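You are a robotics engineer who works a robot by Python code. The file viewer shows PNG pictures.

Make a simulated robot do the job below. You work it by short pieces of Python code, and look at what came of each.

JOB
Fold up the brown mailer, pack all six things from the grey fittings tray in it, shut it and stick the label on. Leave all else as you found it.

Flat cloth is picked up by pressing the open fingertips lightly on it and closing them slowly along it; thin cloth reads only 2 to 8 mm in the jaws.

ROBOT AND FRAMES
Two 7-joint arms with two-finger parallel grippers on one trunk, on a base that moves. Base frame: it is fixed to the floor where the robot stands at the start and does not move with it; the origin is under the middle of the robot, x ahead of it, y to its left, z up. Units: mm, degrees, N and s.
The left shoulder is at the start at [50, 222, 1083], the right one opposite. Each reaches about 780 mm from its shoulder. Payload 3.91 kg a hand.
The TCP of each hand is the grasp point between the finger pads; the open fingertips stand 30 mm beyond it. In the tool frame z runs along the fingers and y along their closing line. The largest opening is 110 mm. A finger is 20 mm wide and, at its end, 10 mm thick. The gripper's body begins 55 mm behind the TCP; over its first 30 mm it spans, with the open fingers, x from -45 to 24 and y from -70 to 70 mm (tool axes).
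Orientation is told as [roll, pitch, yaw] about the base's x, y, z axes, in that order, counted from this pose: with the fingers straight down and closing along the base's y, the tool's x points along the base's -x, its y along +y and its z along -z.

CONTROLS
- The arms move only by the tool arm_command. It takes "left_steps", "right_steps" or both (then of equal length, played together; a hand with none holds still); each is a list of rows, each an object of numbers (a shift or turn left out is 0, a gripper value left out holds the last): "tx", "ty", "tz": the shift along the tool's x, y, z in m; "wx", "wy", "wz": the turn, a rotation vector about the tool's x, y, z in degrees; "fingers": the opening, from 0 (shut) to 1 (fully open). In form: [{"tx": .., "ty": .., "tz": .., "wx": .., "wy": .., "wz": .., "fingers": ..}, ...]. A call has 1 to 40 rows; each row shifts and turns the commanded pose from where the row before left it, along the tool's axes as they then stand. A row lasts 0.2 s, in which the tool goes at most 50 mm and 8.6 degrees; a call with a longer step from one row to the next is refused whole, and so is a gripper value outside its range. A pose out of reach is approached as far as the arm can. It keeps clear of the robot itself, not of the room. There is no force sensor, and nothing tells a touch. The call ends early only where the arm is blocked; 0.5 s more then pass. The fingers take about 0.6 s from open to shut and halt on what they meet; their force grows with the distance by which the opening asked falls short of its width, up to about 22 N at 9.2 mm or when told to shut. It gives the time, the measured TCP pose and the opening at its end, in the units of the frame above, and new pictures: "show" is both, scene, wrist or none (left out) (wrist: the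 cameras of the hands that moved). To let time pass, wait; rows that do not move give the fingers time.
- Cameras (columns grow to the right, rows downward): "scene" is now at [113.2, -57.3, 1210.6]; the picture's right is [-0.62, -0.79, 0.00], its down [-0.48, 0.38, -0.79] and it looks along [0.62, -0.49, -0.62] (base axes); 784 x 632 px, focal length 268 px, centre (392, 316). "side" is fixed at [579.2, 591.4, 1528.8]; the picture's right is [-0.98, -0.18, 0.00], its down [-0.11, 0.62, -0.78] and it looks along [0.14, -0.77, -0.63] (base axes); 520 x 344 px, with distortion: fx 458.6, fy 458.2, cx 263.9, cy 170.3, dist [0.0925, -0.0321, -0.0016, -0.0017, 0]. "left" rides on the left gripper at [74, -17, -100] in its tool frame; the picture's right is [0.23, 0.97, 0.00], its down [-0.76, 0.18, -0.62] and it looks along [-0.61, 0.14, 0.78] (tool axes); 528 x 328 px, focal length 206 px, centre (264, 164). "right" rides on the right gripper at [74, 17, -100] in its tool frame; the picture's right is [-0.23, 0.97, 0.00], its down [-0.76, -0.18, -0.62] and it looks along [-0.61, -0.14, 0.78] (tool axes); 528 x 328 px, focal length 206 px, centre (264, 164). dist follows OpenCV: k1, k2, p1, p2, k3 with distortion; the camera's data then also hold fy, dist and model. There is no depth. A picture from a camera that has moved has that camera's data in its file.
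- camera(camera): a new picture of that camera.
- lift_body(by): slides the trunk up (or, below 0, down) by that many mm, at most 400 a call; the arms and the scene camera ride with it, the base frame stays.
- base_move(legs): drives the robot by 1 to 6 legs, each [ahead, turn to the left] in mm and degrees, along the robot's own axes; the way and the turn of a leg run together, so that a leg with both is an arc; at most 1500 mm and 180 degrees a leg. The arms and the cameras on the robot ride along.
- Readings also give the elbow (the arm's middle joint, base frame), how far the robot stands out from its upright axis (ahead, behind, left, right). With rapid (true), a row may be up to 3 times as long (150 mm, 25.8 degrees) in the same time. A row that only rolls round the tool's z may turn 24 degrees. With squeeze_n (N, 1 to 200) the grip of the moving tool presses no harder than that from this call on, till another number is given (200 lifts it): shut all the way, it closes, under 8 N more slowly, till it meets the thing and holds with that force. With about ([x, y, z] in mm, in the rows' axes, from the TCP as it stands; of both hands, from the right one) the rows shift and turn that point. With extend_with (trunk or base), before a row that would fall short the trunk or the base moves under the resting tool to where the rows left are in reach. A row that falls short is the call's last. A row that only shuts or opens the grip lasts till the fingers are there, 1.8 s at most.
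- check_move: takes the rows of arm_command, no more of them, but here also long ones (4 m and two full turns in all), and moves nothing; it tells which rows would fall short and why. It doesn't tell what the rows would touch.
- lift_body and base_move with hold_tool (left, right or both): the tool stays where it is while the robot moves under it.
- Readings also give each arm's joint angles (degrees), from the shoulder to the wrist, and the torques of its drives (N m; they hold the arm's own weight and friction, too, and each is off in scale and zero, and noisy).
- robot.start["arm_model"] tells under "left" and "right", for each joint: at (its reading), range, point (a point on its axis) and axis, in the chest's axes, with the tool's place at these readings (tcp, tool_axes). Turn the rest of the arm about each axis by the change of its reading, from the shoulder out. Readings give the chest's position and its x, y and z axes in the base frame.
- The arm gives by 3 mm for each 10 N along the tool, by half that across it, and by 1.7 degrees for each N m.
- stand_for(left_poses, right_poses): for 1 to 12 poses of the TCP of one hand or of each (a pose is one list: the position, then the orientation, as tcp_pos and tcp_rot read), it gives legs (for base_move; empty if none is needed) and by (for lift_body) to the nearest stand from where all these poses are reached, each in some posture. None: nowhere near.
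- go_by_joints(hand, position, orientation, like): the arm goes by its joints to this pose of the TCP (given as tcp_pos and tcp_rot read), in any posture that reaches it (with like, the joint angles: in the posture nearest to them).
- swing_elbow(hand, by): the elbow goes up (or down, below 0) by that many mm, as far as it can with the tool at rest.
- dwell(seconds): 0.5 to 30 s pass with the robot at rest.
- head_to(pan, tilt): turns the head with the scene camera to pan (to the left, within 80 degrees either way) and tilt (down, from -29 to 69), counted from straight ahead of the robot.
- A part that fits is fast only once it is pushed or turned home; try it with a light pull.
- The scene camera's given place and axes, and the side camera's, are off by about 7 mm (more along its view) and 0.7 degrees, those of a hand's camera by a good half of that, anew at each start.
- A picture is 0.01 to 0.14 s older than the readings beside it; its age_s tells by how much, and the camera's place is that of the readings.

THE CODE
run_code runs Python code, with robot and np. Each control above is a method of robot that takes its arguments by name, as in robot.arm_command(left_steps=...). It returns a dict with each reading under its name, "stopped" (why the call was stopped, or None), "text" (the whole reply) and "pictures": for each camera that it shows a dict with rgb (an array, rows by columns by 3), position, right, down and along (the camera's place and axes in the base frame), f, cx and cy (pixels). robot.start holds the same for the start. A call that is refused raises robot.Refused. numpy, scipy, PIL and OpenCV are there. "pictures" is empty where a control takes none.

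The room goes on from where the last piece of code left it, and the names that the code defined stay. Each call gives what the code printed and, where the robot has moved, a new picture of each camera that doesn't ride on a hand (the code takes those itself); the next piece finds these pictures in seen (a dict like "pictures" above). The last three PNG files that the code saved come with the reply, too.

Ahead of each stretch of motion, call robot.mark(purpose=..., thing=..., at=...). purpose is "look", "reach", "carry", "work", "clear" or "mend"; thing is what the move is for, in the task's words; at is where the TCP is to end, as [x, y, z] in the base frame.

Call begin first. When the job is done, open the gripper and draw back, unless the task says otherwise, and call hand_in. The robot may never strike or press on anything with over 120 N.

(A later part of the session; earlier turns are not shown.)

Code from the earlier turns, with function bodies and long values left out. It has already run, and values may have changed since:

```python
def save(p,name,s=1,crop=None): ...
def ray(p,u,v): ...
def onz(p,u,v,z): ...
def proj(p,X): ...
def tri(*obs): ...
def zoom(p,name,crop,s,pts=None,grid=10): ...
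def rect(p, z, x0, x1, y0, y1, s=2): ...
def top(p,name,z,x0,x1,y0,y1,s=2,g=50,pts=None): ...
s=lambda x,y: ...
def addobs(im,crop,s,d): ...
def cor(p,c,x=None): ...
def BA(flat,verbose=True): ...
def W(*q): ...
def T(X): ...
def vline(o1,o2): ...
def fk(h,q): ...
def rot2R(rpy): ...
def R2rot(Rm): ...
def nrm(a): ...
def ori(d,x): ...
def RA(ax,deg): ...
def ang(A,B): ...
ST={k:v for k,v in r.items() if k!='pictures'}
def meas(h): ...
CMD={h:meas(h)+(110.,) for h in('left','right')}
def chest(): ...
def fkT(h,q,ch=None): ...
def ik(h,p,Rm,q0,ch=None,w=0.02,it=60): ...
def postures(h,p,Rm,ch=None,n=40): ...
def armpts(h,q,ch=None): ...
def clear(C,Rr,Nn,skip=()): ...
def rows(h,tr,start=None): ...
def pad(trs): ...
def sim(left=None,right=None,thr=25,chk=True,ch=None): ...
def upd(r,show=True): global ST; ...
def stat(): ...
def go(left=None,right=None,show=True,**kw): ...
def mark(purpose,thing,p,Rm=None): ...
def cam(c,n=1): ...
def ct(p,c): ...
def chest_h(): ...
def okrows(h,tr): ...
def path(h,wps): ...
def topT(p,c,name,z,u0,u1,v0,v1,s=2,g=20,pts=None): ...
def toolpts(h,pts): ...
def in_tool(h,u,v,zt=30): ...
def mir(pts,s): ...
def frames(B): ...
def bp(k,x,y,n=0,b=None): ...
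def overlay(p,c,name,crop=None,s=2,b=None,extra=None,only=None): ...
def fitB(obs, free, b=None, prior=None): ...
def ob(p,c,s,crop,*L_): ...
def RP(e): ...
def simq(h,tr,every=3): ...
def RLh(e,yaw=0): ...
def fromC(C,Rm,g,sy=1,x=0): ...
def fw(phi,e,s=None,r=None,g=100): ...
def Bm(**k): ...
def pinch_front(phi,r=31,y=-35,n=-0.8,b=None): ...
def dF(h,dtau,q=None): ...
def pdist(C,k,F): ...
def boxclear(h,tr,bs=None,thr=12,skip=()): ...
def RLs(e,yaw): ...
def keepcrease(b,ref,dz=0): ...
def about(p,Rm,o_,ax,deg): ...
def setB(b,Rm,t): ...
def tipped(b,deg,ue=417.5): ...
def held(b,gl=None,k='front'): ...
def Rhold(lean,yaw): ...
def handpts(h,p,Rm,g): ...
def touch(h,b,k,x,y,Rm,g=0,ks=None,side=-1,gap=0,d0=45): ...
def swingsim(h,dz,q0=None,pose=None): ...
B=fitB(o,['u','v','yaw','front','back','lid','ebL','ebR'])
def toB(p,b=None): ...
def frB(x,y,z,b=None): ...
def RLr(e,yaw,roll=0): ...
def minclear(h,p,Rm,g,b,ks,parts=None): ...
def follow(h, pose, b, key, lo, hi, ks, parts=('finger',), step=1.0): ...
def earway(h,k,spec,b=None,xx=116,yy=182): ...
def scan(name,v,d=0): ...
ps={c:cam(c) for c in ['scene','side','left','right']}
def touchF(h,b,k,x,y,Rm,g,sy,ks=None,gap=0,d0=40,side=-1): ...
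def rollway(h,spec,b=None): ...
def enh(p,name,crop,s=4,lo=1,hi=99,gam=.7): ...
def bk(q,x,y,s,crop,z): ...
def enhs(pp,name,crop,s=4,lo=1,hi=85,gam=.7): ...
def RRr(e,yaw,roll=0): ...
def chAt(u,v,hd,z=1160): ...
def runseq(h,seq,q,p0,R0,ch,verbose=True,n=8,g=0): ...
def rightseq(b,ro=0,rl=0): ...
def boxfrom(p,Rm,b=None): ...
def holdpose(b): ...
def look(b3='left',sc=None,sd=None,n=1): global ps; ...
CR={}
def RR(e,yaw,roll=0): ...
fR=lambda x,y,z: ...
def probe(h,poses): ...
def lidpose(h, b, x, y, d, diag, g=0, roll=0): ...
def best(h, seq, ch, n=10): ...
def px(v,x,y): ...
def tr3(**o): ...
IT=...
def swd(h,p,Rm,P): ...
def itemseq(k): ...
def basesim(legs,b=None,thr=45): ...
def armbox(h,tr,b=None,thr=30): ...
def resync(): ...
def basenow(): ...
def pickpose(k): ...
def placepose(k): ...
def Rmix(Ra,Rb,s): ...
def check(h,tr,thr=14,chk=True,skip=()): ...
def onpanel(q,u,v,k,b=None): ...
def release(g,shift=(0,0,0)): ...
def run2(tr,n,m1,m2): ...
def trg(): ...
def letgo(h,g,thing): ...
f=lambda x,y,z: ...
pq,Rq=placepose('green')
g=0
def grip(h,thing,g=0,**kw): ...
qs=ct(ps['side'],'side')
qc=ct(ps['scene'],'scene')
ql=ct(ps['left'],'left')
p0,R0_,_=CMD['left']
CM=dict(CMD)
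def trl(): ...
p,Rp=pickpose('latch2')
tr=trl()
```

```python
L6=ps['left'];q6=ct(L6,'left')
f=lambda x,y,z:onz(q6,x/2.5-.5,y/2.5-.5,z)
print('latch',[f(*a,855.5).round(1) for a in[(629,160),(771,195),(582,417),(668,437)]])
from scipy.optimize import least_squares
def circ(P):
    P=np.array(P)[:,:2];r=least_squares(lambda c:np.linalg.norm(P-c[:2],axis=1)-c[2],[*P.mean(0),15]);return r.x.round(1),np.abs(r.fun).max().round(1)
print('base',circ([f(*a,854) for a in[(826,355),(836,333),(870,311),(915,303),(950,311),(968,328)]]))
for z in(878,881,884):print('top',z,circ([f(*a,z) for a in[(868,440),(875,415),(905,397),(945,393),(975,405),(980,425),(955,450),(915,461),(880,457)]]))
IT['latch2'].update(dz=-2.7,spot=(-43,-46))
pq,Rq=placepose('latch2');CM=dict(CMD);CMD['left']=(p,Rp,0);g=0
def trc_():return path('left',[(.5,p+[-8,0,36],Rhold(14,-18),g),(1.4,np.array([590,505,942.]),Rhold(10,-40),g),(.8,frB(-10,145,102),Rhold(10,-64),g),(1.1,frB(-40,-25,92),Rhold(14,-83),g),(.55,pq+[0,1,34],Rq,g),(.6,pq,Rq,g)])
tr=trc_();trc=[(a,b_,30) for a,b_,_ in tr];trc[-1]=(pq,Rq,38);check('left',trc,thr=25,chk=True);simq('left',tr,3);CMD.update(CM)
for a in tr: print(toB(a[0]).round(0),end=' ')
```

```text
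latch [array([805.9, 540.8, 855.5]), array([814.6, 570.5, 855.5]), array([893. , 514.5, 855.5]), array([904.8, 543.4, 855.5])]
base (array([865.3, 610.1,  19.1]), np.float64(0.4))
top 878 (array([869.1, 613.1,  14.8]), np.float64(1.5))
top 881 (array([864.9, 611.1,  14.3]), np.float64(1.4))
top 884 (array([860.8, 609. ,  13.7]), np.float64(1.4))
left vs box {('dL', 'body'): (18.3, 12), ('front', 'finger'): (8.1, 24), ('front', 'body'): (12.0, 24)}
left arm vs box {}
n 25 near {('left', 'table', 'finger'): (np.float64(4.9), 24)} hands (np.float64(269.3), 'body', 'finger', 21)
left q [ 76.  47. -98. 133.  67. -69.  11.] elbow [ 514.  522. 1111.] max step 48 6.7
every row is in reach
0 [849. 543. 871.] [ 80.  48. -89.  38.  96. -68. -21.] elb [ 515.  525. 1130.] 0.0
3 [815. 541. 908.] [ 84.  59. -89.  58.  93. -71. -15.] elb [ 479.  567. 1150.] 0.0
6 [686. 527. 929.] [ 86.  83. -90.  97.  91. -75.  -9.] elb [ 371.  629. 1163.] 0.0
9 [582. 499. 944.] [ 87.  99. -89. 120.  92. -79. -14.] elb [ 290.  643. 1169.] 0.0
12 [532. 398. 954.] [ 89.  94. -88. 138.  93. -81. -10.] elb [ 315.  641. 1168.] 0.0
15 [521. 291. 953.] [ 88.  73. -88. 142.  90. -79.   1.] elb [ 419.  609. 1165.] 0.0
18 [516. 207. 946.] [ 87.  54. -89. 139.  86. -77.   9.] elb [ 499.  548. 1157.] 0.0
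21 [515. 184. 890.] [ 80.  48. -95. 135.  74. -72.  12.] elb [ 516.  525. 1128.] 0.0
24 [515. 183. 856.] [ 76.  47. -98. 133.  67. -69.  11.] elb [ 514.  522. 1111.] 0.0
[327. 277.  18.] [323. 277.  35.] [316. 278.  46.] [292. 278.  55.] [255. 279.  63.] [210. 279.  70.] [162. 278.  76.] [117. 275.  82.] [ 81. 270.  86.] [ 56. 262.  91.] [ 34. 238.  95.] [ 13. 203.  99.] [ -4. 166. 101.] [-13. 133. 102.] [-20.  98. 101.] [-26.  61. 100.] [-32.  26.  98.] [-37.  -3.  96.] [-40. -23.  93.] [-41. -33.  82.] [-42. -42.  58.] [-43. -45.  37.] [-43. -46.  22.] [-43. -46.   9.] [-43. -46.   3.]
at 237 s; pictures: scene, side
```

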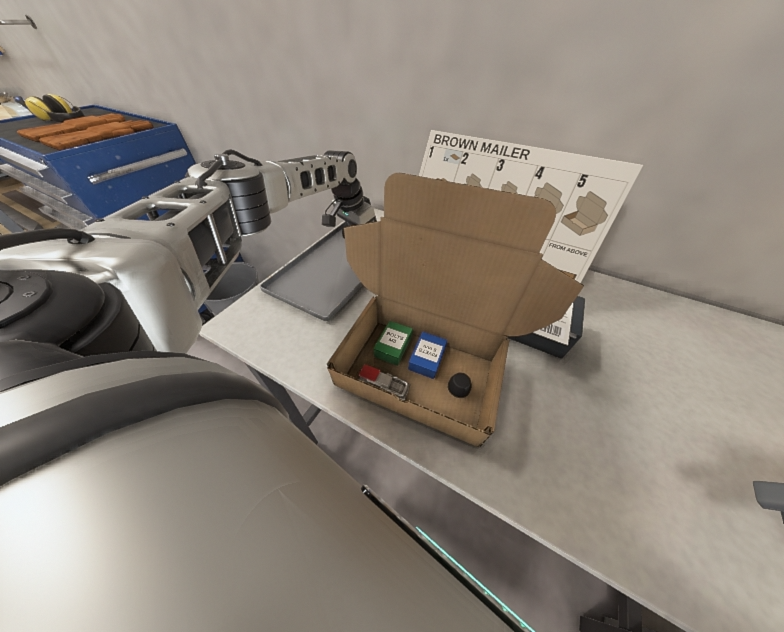

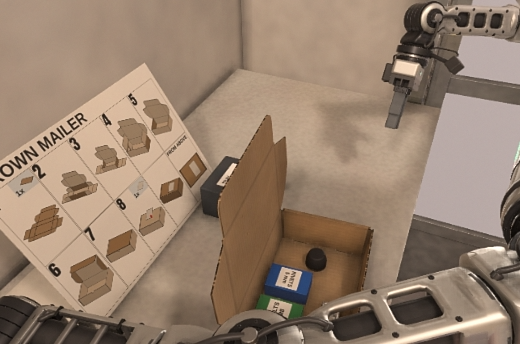

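```python
IT['foot2'].update(c=(865,610.5));IT['latch2'].update(dz=-2.2);pq,Rq=placepose('latch2')
grip('left','second latch')
if 24<ST['left_grip_width']<33:
    tr=trc_();mark('carry','second latch from the fittings tray',tr);go(tr)
look('left')
```

```text
grip 31.4
left tip [514.  183.  856.6] off [-1.2 -0.1 -0.2] rot [-0.   0.2  0.1] g 31.4 q [  78.   47. -100.  133.   68.  -69.   12.] elb [ 517.  521. 1114.] tq [10.22, 0.92, 4.38, 2.36, 0.08, 0.26, -0.03]
right tip [ 505.3 -128.8  999.5] off [-0.1 -0.2  0. ] rot [0. 0. 0.] g 30.2 q [  70.   80.  -62.  125.  -66.   78. -140.] elb [ 256. -393. 1151.] tq [6.34, 2.45, 4.54, 0.13, 0.42, -0.35, 0.0]
t 243.1 chest [ 204.  129. 1164.]
{'scene': (261, 183, 591, 483), 'side': (147, 64, 447, 344)}
at 243 s; pictures: scene, side, a.png, b.png, c.png
```

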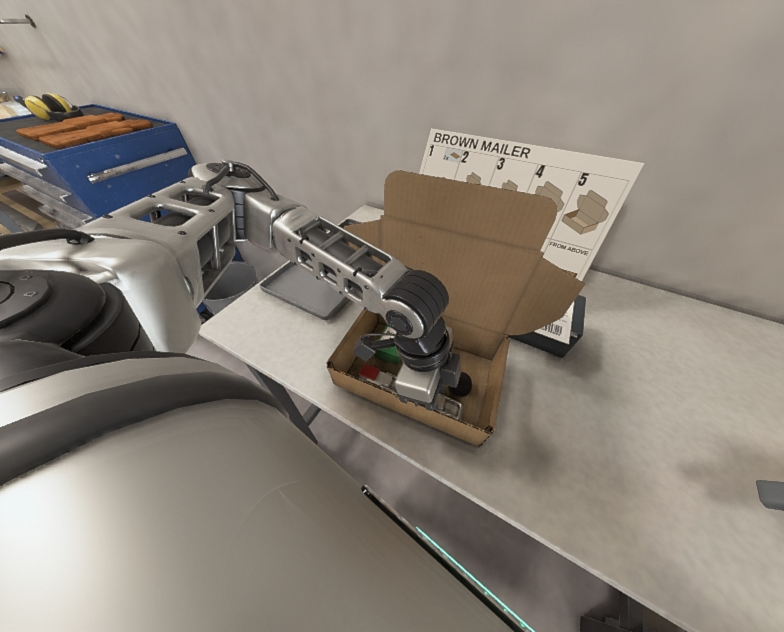

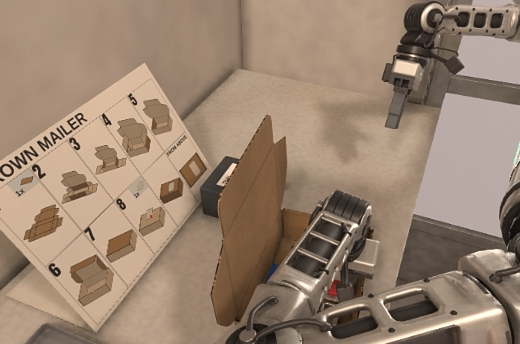

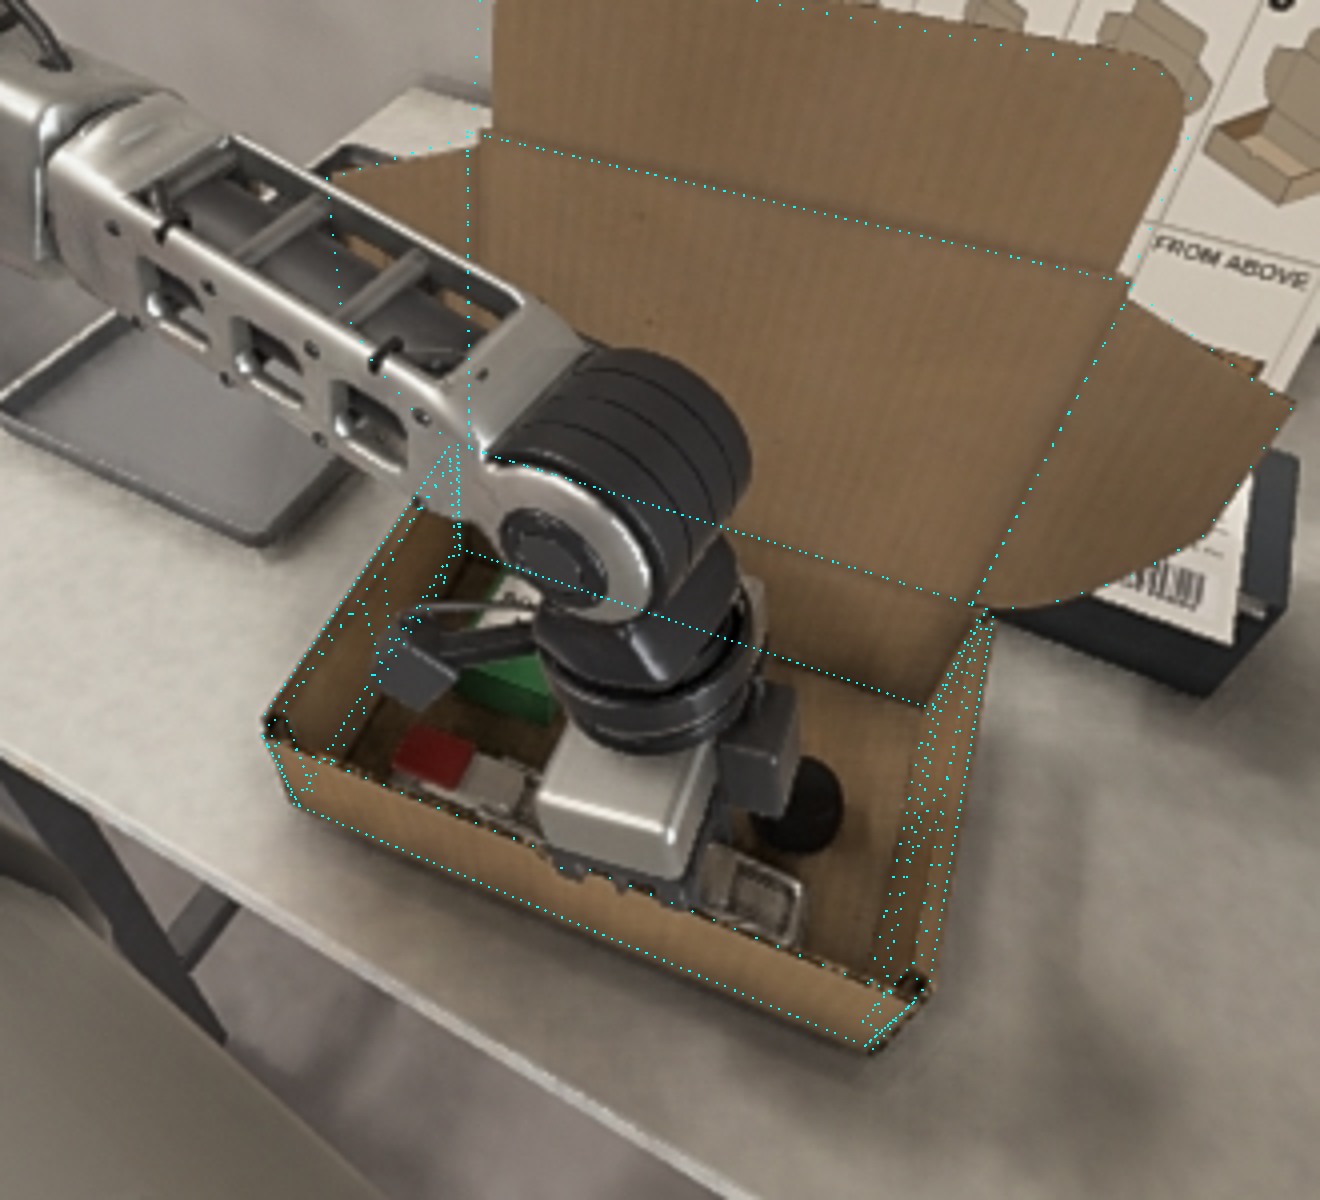

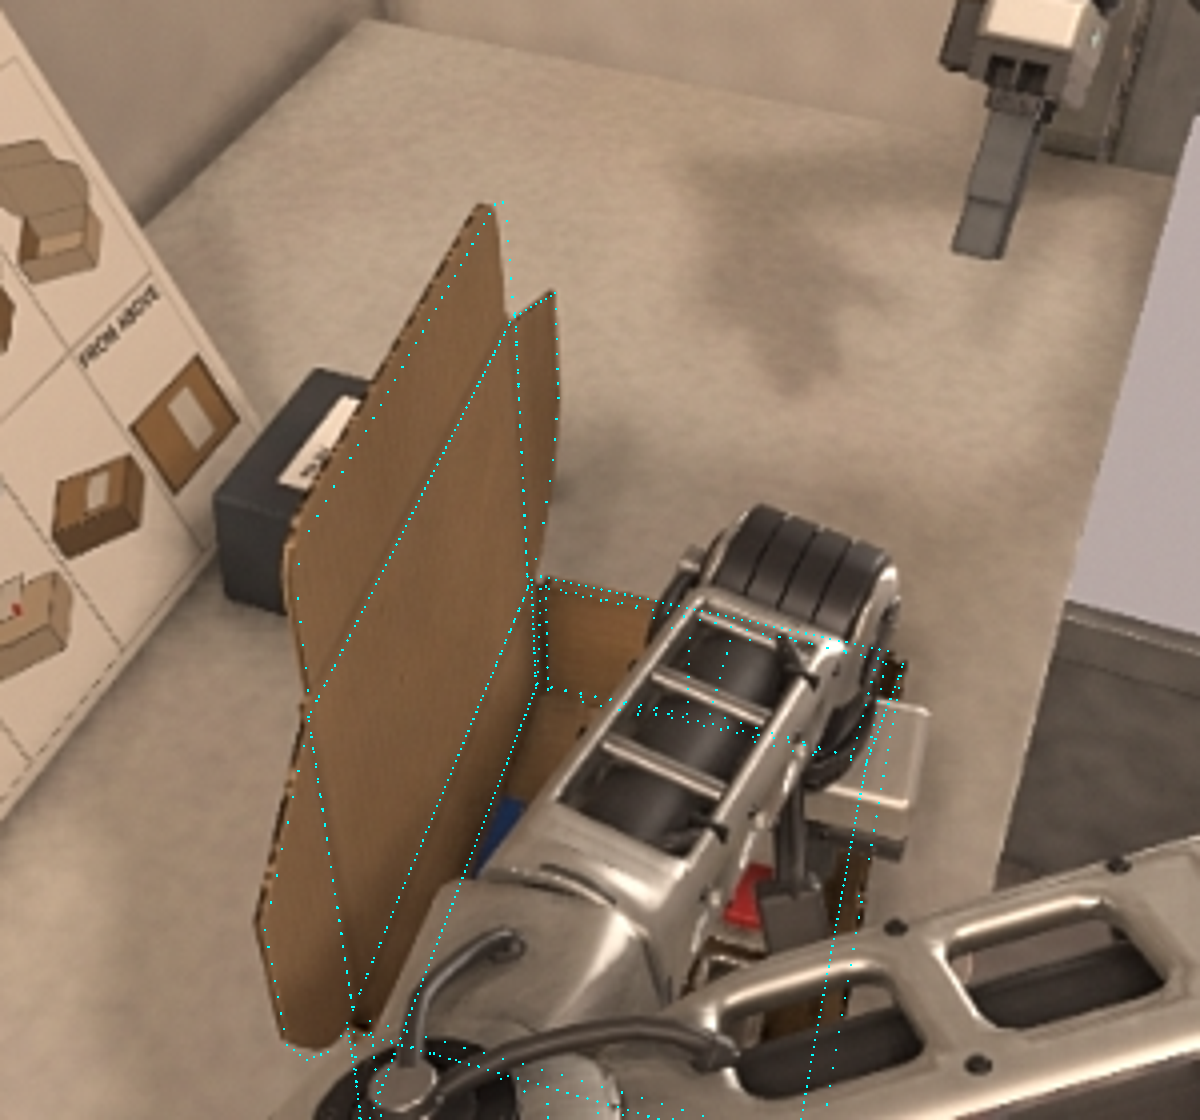

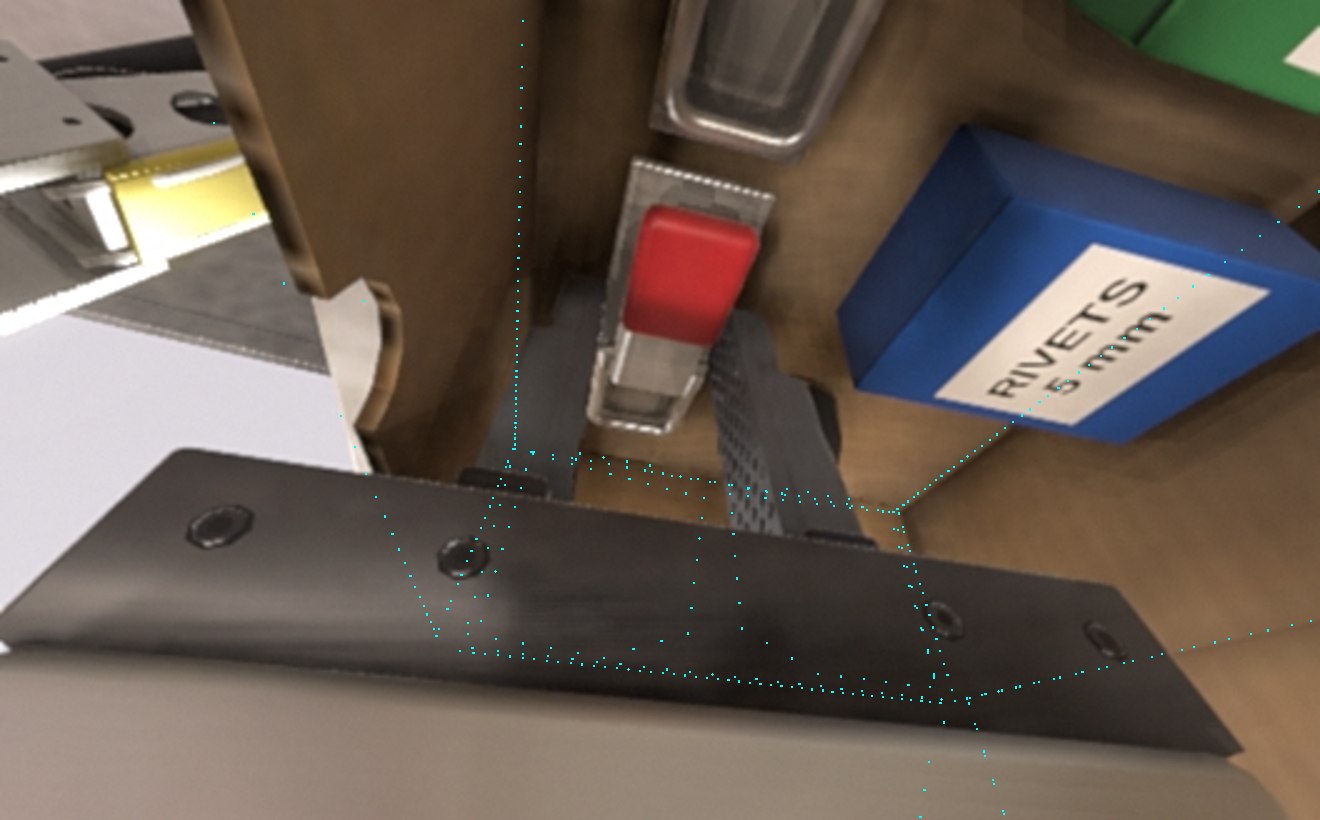

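```python
f=lambda x,y,z:onz(q6,x/2.5-.5,y/2.5-.5,z)
print('rim top outer',f(1320,115,866).round(1),f(1000,485,866).round(1),'rim inner top',f(1320,85,866).round(1),'floor edge',f(1130,215,853.5).round(1),f(1010,385,853.5).round(1))
q0=np.array(ST['left_joint angles'])
for lean in(14,17,20,24):
  for yaw in(10,24):
    pp=np.array([865,610.5,860.]);Rm=Rhold(lean,yaw);print(lean,yaw,'swd',round(swd('left',pp,Rm)) if 1 else 0,end=' | ')
  for sp in[(52,-72),(50,-68)]:
    pq=frB(*sp,6.5);print(sp,minclear('left',pq,Rhold(lean,6),46,B,['inR','outR','topR']),minclear('left',pq,Rhold(lean,6),46,B,['back','lid','dR']),end=' ')
  print()
```

```text
rim top outer [798.1 656.1 866. ] [917.9 657.9 866. ] rim inner top [793.5 652.2 866. ] floor edge [823.3 648.3 853.5] [879.6 648.5 853.5]
Traceback (most recent call last):
  File "code156", line 6, in <module>
    pp=np.array([865,610.5,860.]);Rm=Rhold(lean,yaw);print(lean,yaw,'swd',round(swd('left',pp,Rm)) if 1 else 0,end=' | ')
                                                                                ~~~^^^^^^^^^^^^^^
TypeError: swd() missing 1 required positional argument: 'P'
at 243 s; pictures: none, as the robot has not moved
```

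```python
P_=basenow();print(P_)
for lean in(12,15,18,21,24):
  for yaw in(10,24):
    pp=np.array([865,610.5,860.]);Rm=Rhold(lean,yaw);q_,e=ik('left',pp,Rm,np.array([79,46,-90,35,97,-67,-23.]));print(lean,yaw,q_.round(0),round(e,1))
  for sp in[(52,-72),(50,-68)]:
    pq=frB(*sp,6.5);print('   ',sp,minclear('left',pq,Rhold(lean,6),46,B,['inR','outR','topR']),minclear('left',pq,Rhold(lean,6),46,B,['back','lid','dR']))
```

```text
(np.float64(204.28416509417718), np.float64(128.64594782493137), np.float64(-6.91269177848943))
12 10 [ 80.  35. -95.   5. 103. -68. -14.] 17.3
12 24 [ 80.  34. -98.   6. 103. -67.   3.] 15.5
    (52, -72) (5.0, 'inR', np.str_('finger')) (11.2, 'dR', np.str_('body'))
    (50, -68) (9.0, 'inR', np.str_('finger')) (13.2, 'dR', np.str_('body'))
15 10 [ 80.  39. -92.  14.  99. -64.  -9.] 5.6
15 24 [ 80.  33. -92.   4.  97. -65.   1.] 36.4
    (52, -72) (5.0, 'inR', np.str_('finger')) (16.5, 'dR', np.str_('body'))
    (50, -68) (7.6, 'topR', np.str_('body')) (18.5, 'dR', np.str_('body'))
18 10 [ 79.  42. -90.  18.  97. -62.  -8.] 0.0
18 24 [ 80.  42. -93.  22.  92. -62.  12.] 0.0
    (52, -72) (5.0, 'inR', np.str_('finger')) (21.8, 'dR', np.str_('body'))
    (50, -68) (5.5, 'topR', np.str_('body')) (23.8, 'dR', np.str_('body'))
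21 10 [ 78.  48. -91.  31.  94. -58.  -1.] 0.0
21 24 [ 80.  48. -94.  34.  89. -58.  19.] 0.0
    (52, -72) (3.7, 'topR', np.str_('body')) (22.8, 'back', np.str_('finger'))
    (50, -68) (3.2, 'topR', np.str_('body')) (24.8, 'back', np.str_('finger'))
24 10 [ 78.  52. -91.  39.  92. -54.   4.] 0.0
24 24 [ 80.  51. -95.  41.  86. -54.  25.] 0.0
    (52, -72) (1.2, 'topR', np.str_('body')) (23.1, 'back', np.str_('finger'))
    (50, -68) (0.6, 'topR', np.str_('body')) (25.1, 'back', np.str_('finger'))
at 243 s; pictures: none, as the robot has not moved
```

```python
IT['foot2'].update(lean=20,yaw=20,z=863,dz=-2.5,spot=(52,-71))
p,Rp=pickpose('foot2');p0,R0_,_=CMD['left'];CM=dict(CMD);CMD['left']=(p0,R0_,38)
def trl():return path('left',[(.65,frB(-41,-41,66),Rhold(14,-83),38),(.4,frB(-35,0,96),Rhold(12,-73),40),(.95,frB(-8,145,102),Rhold(10,-42),46),(.8,np.array([590,520,942.]),Rhold(11,-17),50),(1.45,p+[-30,-8,48],Rhold(19,17),51),(.35,p+[-7,-2,24],Rp,51),(.5,p,Rp,51)])
tr=trl();check('left',tr,thr=25,chk=True);simq('left',tr,4);CMD.update(CM)
for a in tr: print(toB(a[0]).round(0),end=' ')
```

```text
left vs box {('front', 'finger'): (10.6, 0)}
left arm vs box {}
n 26 near {('left', 'tray', 'finger'): (np.float64(7.5), 25), ('left', 'table', 'finger'): (np.float64(11.0), 25)} hands (np.float64(269.8), 'body', 'finger', 1)
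left q [ 80.  47. -92.  31.  91. -59.  12.] elbow [ 518.  519. 1123.] max step 42 6.7
every row is in reach
0 [515. 184. 870.] [ 80.  48. -99. 134.  71. -70.  12.] elb [ 515.  523. 1122.] 0.0
4 [518. 221. 947.] [ 90.  56. -91. 140.  86. -78.  16.] elb [ 491.  554. 1164.] 0.0
8 [526. 337. 955.] [ 92.  83. -90. 144.  88. -81.  19.] elb [ 373.  627. 1166.] 0.0
12 [565. 485. 947.] [ 91. 102. -91. 128.  88. -80.   9.] elb [ 277.  641. 1162.] 0.0
16 [676. 562. 933.] [ 90.  88. -93. 100.  85. -74.  17.] elb [ 345.  634. 1162.] 0.0
20 [821. 599. 915.] [ 87.  62. -94.  58.  86. -66.  20.] elb [ 467.  576. 1154.] 0.0
24 [864. 610. 869.] [ 80.  48. -92.  33.  90. -60.  13.] elb [ 516.  523. 1127.] 0.0
25 [865. 611. 863.] [ 80.  47. -92.  31.  91. -59.  12.] elb [ 518.  519. 1123.] 0.0
[-43. -46.  17.] [-42. -44.  39.] [-41. -42.  60.] [-40. -33.  78.] [-36.  -9.  94.] [-32.  16.  98.] [-28.  44.  99.] [-23.  74. 101.] [-16. 106. 102.] [ -9. 139. 102.] [  1. 173. 101.] [ 18. 212.  98.] [ 39. 249.  94.] [ 61. 276.  90.] [ 85. 292.  87.] [118. 304.  83.] [156. 314.  80.] [198. 322.  77.] [238. 327.  73.] [275. 332.  68.] [305. 336.  62.] [325. 339.  55.] [339. 341.  40.] [345. 342.  27.] [348. 342.  16.] [350. 343.  10.]
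at 243 s; pictures: scene, side
```

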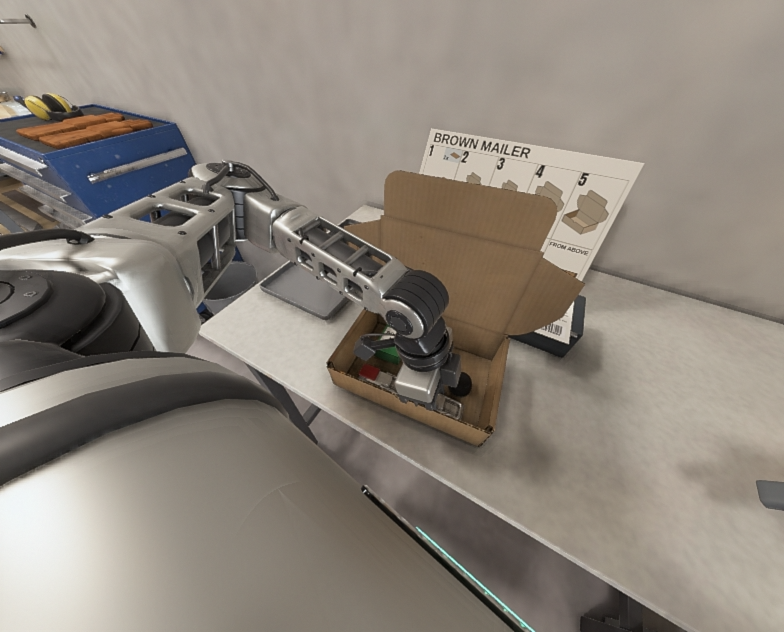

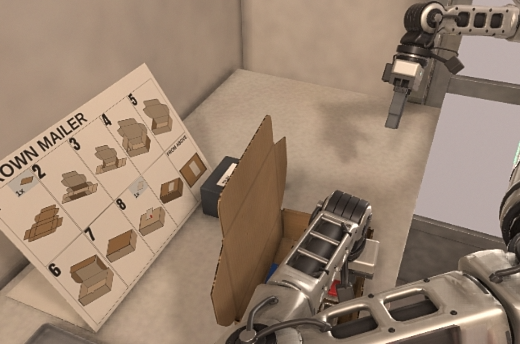

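```python
letgo('left',39,'second latch')
tr=path('left',[(.65,frB(-41,-42,66),Rhold(14,-83),39),(.4,frB(-31,0,96),Rhold(12,-73),40),(.95,frB(0,145,101),Rhold(9,-42),46),(.8,np.array([592,520,942.]),Rhold(11,-17),50),(1.45,p+[-30,-8,48],Rhold(19,17),51),(.35,p+[-7,-2,24],Rp,51),(.5,p,Rp,51)])
boxclear('left',tr,thr=20);t=robot.check_move(left_steps=rows('left',tr))['text'];print(t)
if 'every row' in t:
    mark('reach','second rubber foot in the fittings tray',tr);go(tr);look('left')
```

```text
left vs box {('base', 'finger'): (15.7, 0), ('front', 'finger'): (10.0, 0)}
every row is in reach
left tip [863.8 610.4 862.6] off [-1.2 -0.1 -0.4] rot [-0.2  0.3 -0.2] g 50.7 q [ 78.  47. -89.  31.  88. -60.  12.] elb [ 518.  521. 1118.] tq [14.68, 1.8, 2.42, -0.34, -0.03, 0.23, -0.01]
right tip [ 505.3 -128.8  999.5] off [-0.1 -0.2  0. ] rot [0. 0. 0.] g 30.2 q [  66.   80.  -58.  125.  -67.   79. -139.] elb [ 262. -393. 1150.] tq [6.23, 2.62, 4.52, 0.02, 0.4, -0.33, -0.01]
t 249.3 chest [ 203.  131. 1164.]
{'scene': (261, 184, 591, 484), 'side': (147, 64, 447, 344)}
at 249 s; pictures: scene, side, a.png, b.png, c.png
```

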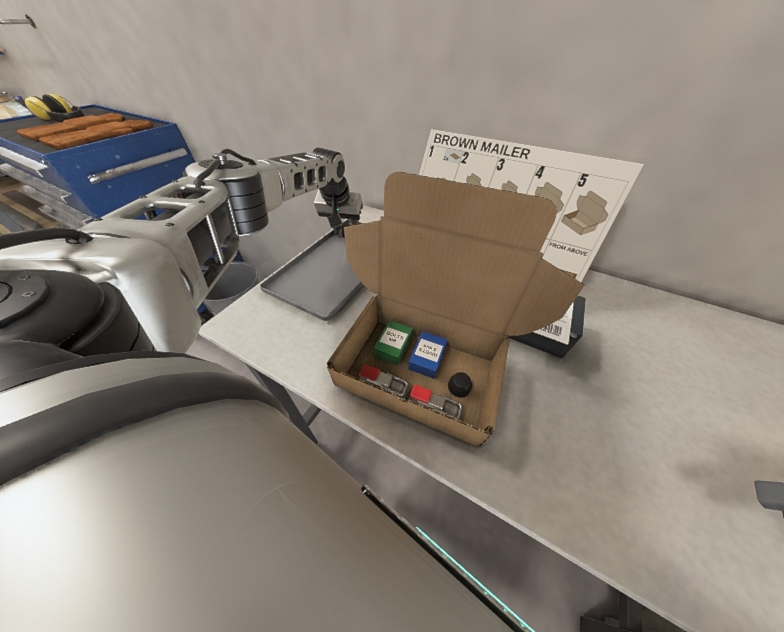

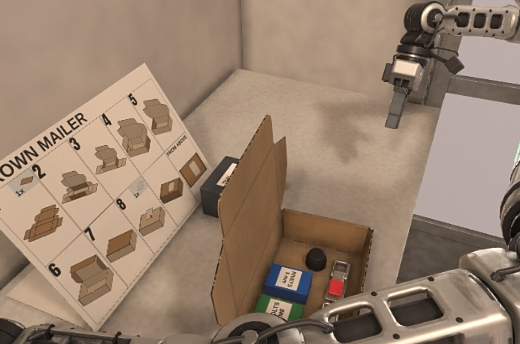

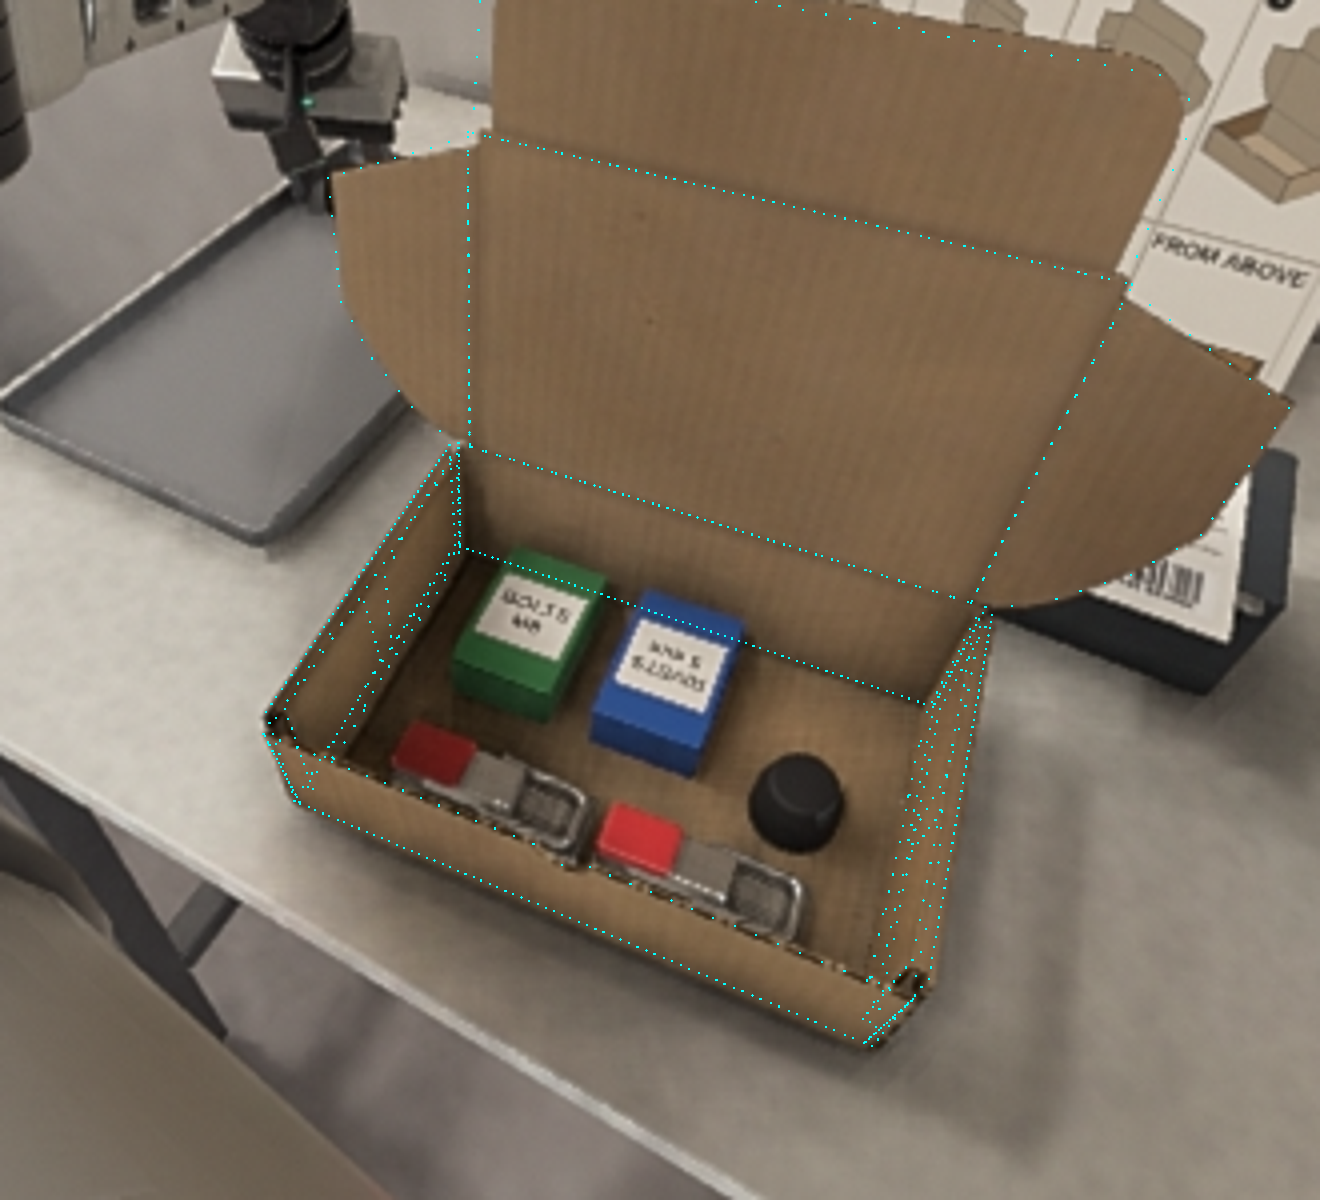

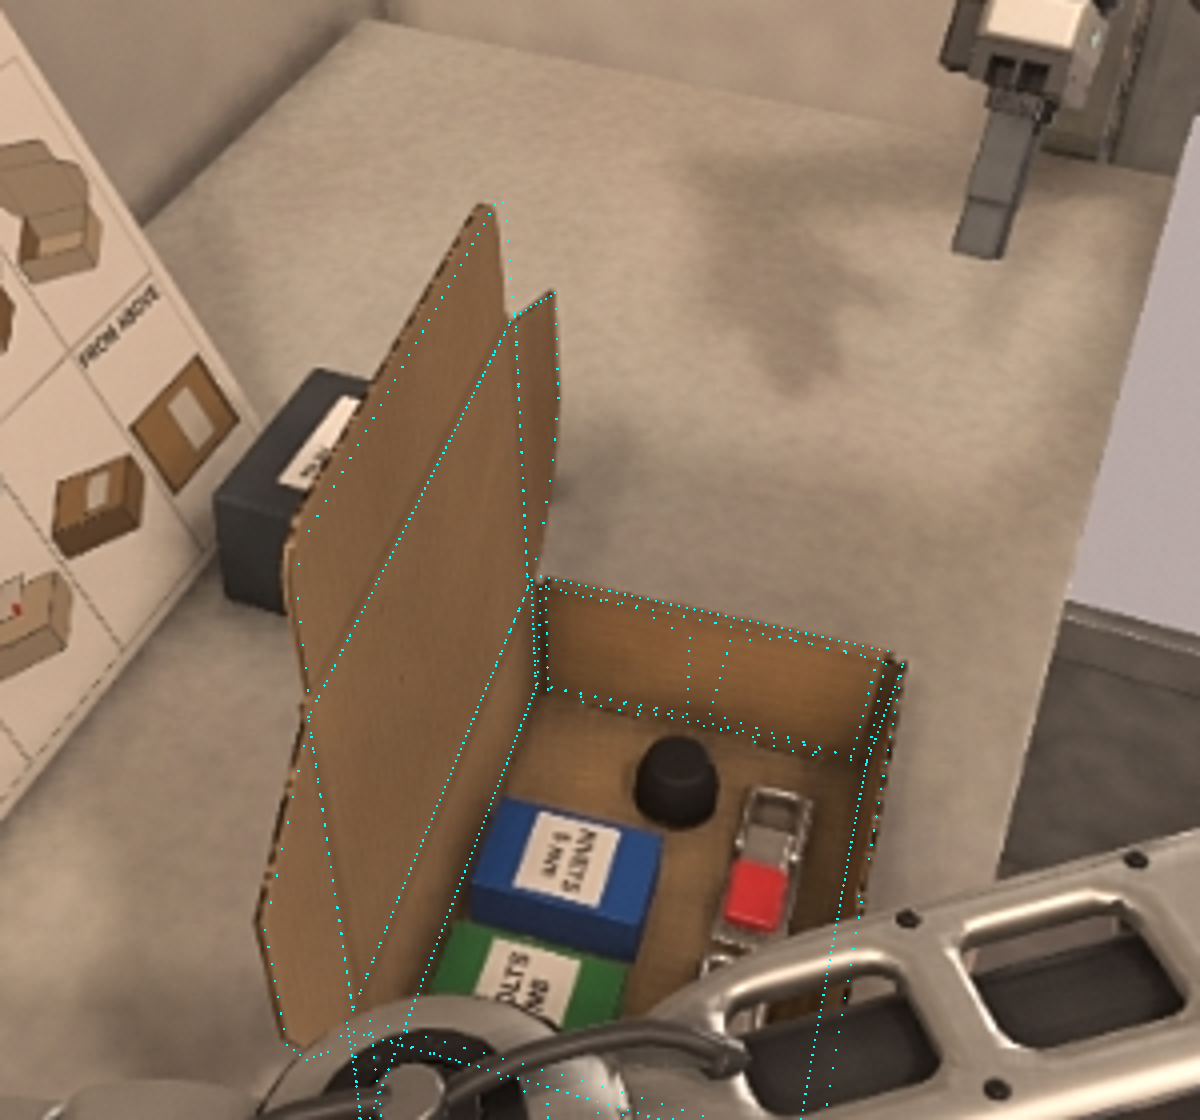

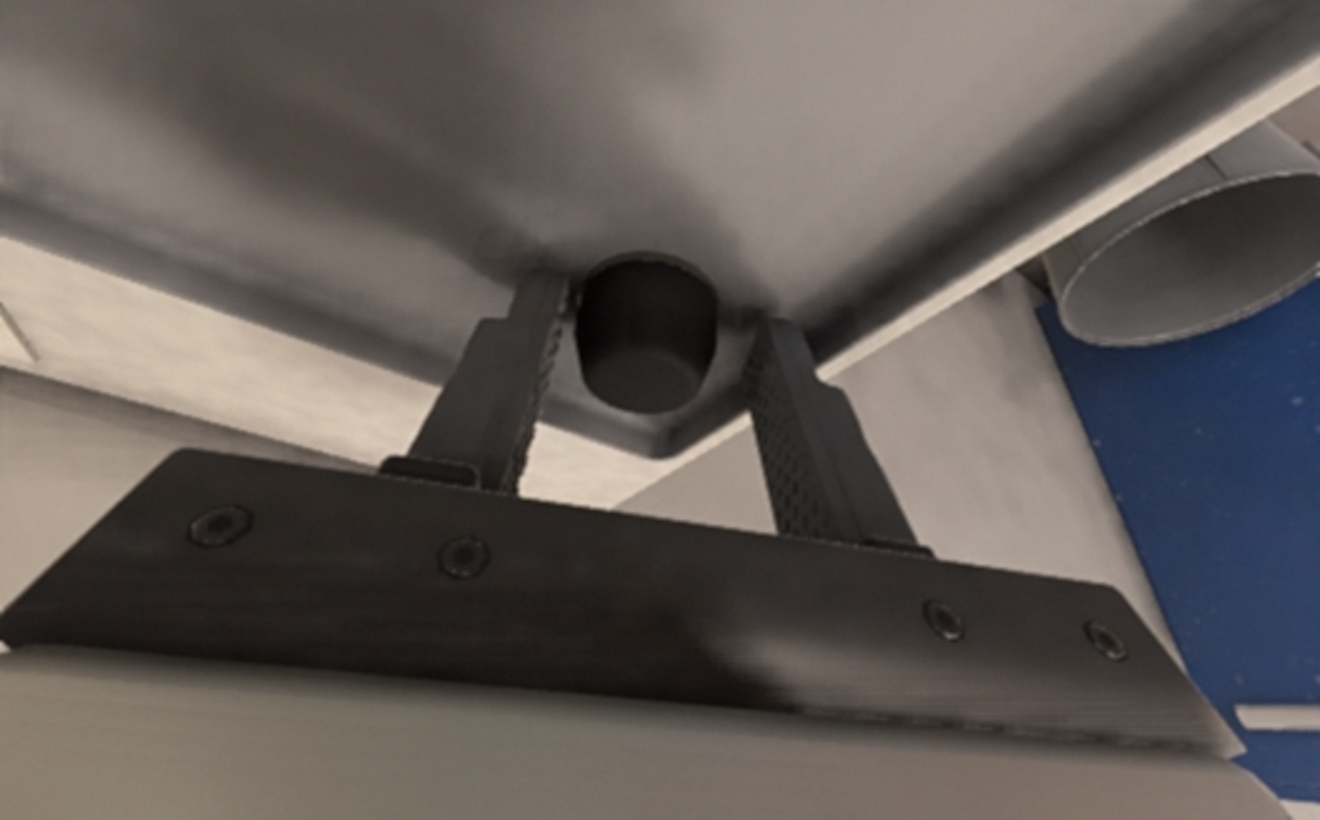

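```python
IT['foot2'].update(dz=-1.2);pq,Rq=placepose('foot2');g=0
grip('left','second rubber foot')
tr=path('left',[(.5,p+[-10,-3,36],Rhold(20,19),g),(1.5,np.array([585,515,942.]),Rhold(10,4),g),(.75,frB(14,142,101),Rhold(7,2),g),(1.1,frB(47,-50,94),Rhold(17,6),g),(.55,pq+[-2,1,36],Rq,g),(.6,pq,Rq,g)])
trc=[(a,b_,36) for a,b_,_ in tr];trc[-1]=(pq,Rq,45);check('left',trc,thr=25,chk=True);simq('left',tr,3)
for a in tr: print(toB(a[0]).round(0),end=' ')
save(zoom(cam('left'),None,2),'c.png') if 0 else overlay(cam('left'),'left','c.png',None,2.5)
```

```text
grip 35.2
left slowed 1.06
left vs box {('dL', 'body'): (16.1, 11), ('inR', 'finger'): (9.5, 26), ('back', 'finger'): (22.8, 26), ('outR', 'finger'): (15.5, 26), ('front', 'cam'): (17.3, 26), ('outR', 'body'): (9.5, 26), ('inR', 'body'): (11.3, 26), ('inR', 'cam'): (23.1, 26)}
left arm vs box {}
n 27 near {('left', 'table', 'finger'): (np.float64(9.8), 26)} hands (np.float64(207.6), 'body', 'finger', 23)
left q [  81.   30. -101.  119.   56.  -86.  106.] elbow [ 557.  444. 1120.] max step 46 2.9
every row is in reach
0 [863. 610. 874.] [ 80.  48. -90.  33.  88. -61.  14.] elb [ 514.  526. 1127.] 0.0
3 [833. 603. 909.] [ 85.  59. -91.  54.  84. -65.  21.] elb [ 477.  568. 1148.] 0.0
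6 [715. 575. 926.] [ 88.  82. -92.  92.  82. -72.  29.] elb [ 377.  627. 1161.] 0.0
9 [600. 529. 939.] [ 89.  98. -91. 119.  83. -79.  33.] elb [ 295.  643. 1164.] 0.0
12 [561. 446. 950.] [ 90.  93. -89. 133.  85. -86.  49.] elb [ 319.  641. 1165.] 0.0
15 [557. 335. 954.] [ 91.  71. -89. 138.  84. -89.  76.] elb [ 427.  604. 1166.] 0.0
18 [591. 226. 951.] [ 90.  44. -90. 129.  76. -91.  97.] elb [ 528.  509. 1165.] 0.0
21 [608. 177. 932.] [ 88.  33. -94. 123.  68. -91. 104.] elb [ 555.  458. 1156.] 0.0
24 [611. 169. 880.] [ 83.  30. -99. 120.  59. -88. 106.] elb [ 558.  445. 1129.] 0.0
26 [612. 168. 862.] [  81.   30. -101.  119.   56.  -86.  106.] elb [ 557.  444. 1120.] 0.0
[348. 342.  21.] [343. 341.  37.] [337. 340.  48.] [317. 338.  56.] [284. 335.  62.] [243. 329.  68.] [197. 323.  73.] [151. 314.  78.] [110. 303.  82.] [ 77. 289.  86.] [ 58. 273.  90.] [ 44. 247.  94.] [ 30. 211.  97.] [ 19. 172. 100.] [ 14. 137. 101.] [ 14. 101. 101.] [ 20.  61. 100.] [28. 23. 99.] [ 37. -12.  98.] [ 44. -38.  96.] [ 47. -52.  93.] [ 49. -61.  79.] [ 49. -68.  58.] [ 50. -70.  42.] [ 51. -71.  27.] [ 52. -71.  15.] [ 52. -71.   9.]
at 250 s; pictures: scene, side, c.png
```

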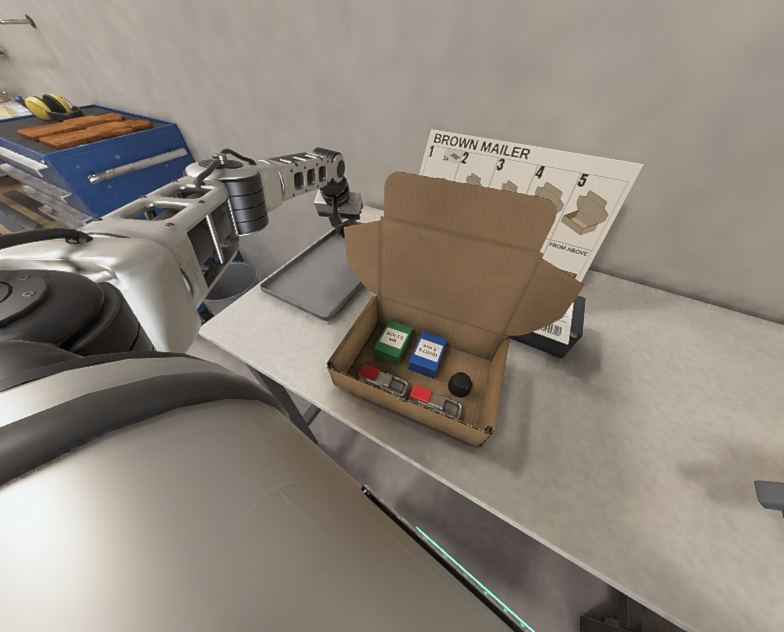

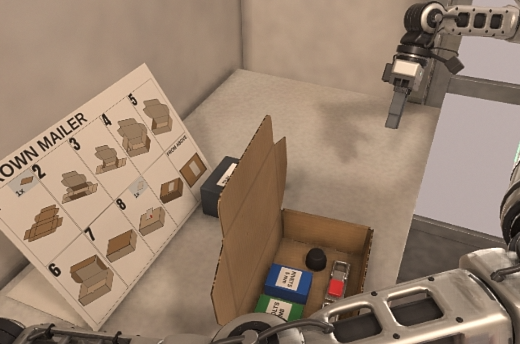

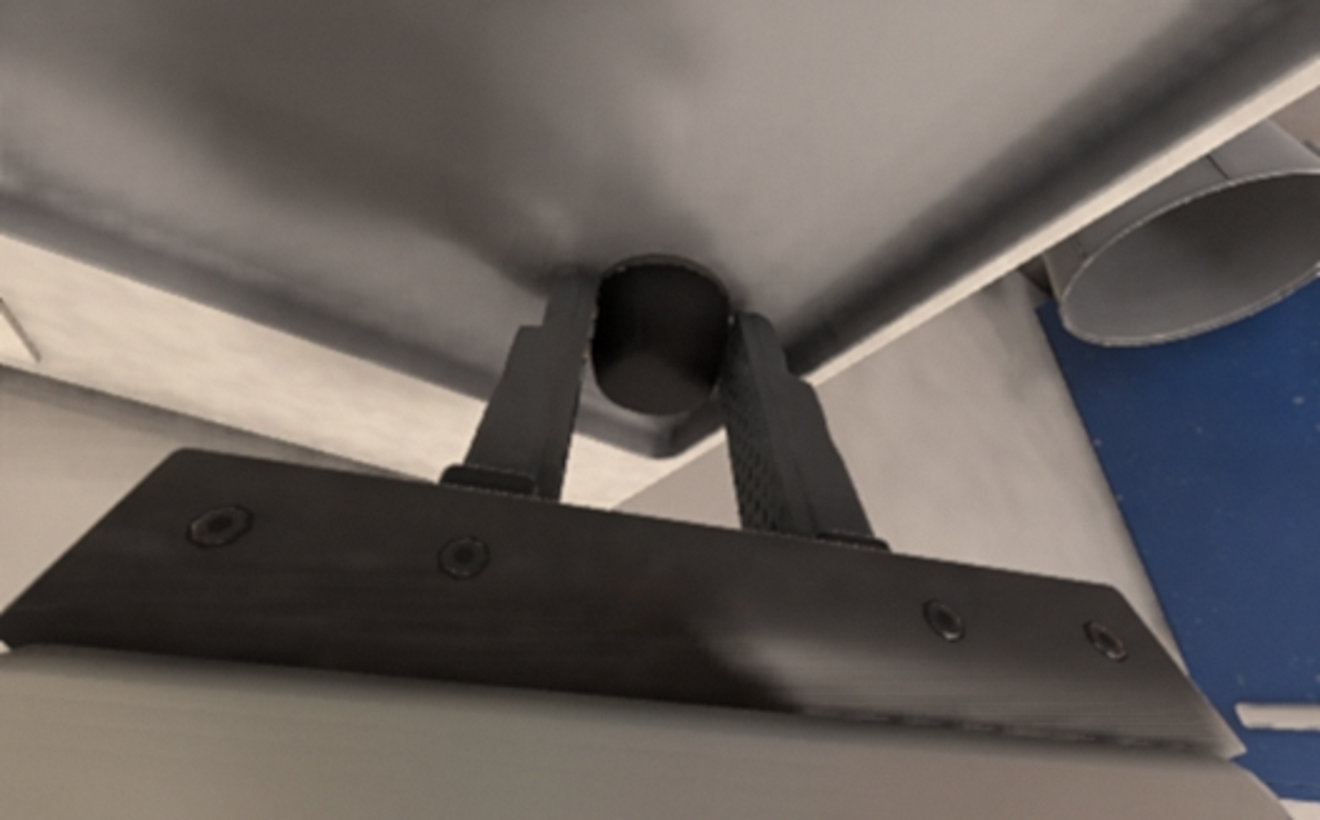

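```python
mark('carry','second rubber foot from the fittings tray',tr);go(tr);look('left')
```

```text
left tip [611.5 167.9 861.8] off [-0.8 -0.3 -0. ] rot [-0.2  0.1 -0.1] g 35.0 q [  82.   30. -102.  120.   56.  -85.  107.] elb [ 558.  444. 1127.] tq [12.8, 0.51, 5.11, 1.95, -0.3, -0.2, 0.12]
right tip [ 505.1 -128.7  999.6] off [-0.2 -0.1  0.1] rot [0. 0. 0.] g 30.2 q [  63.   80.  -56.  125.  -67.   79. -139.] elb [ 261. -390. 1144.] tq [6.64, 2.94, 4.46, 0.14, 0.38, -0.37, -0.01]
t 255.6 chest [ 204.  129. 1167.]
{'scene': (261, 184, 591, 484), 'side': (147, 64, 447, 344)}
at 256 s; pictures: scene, side, a.png, b.png, c.png
```

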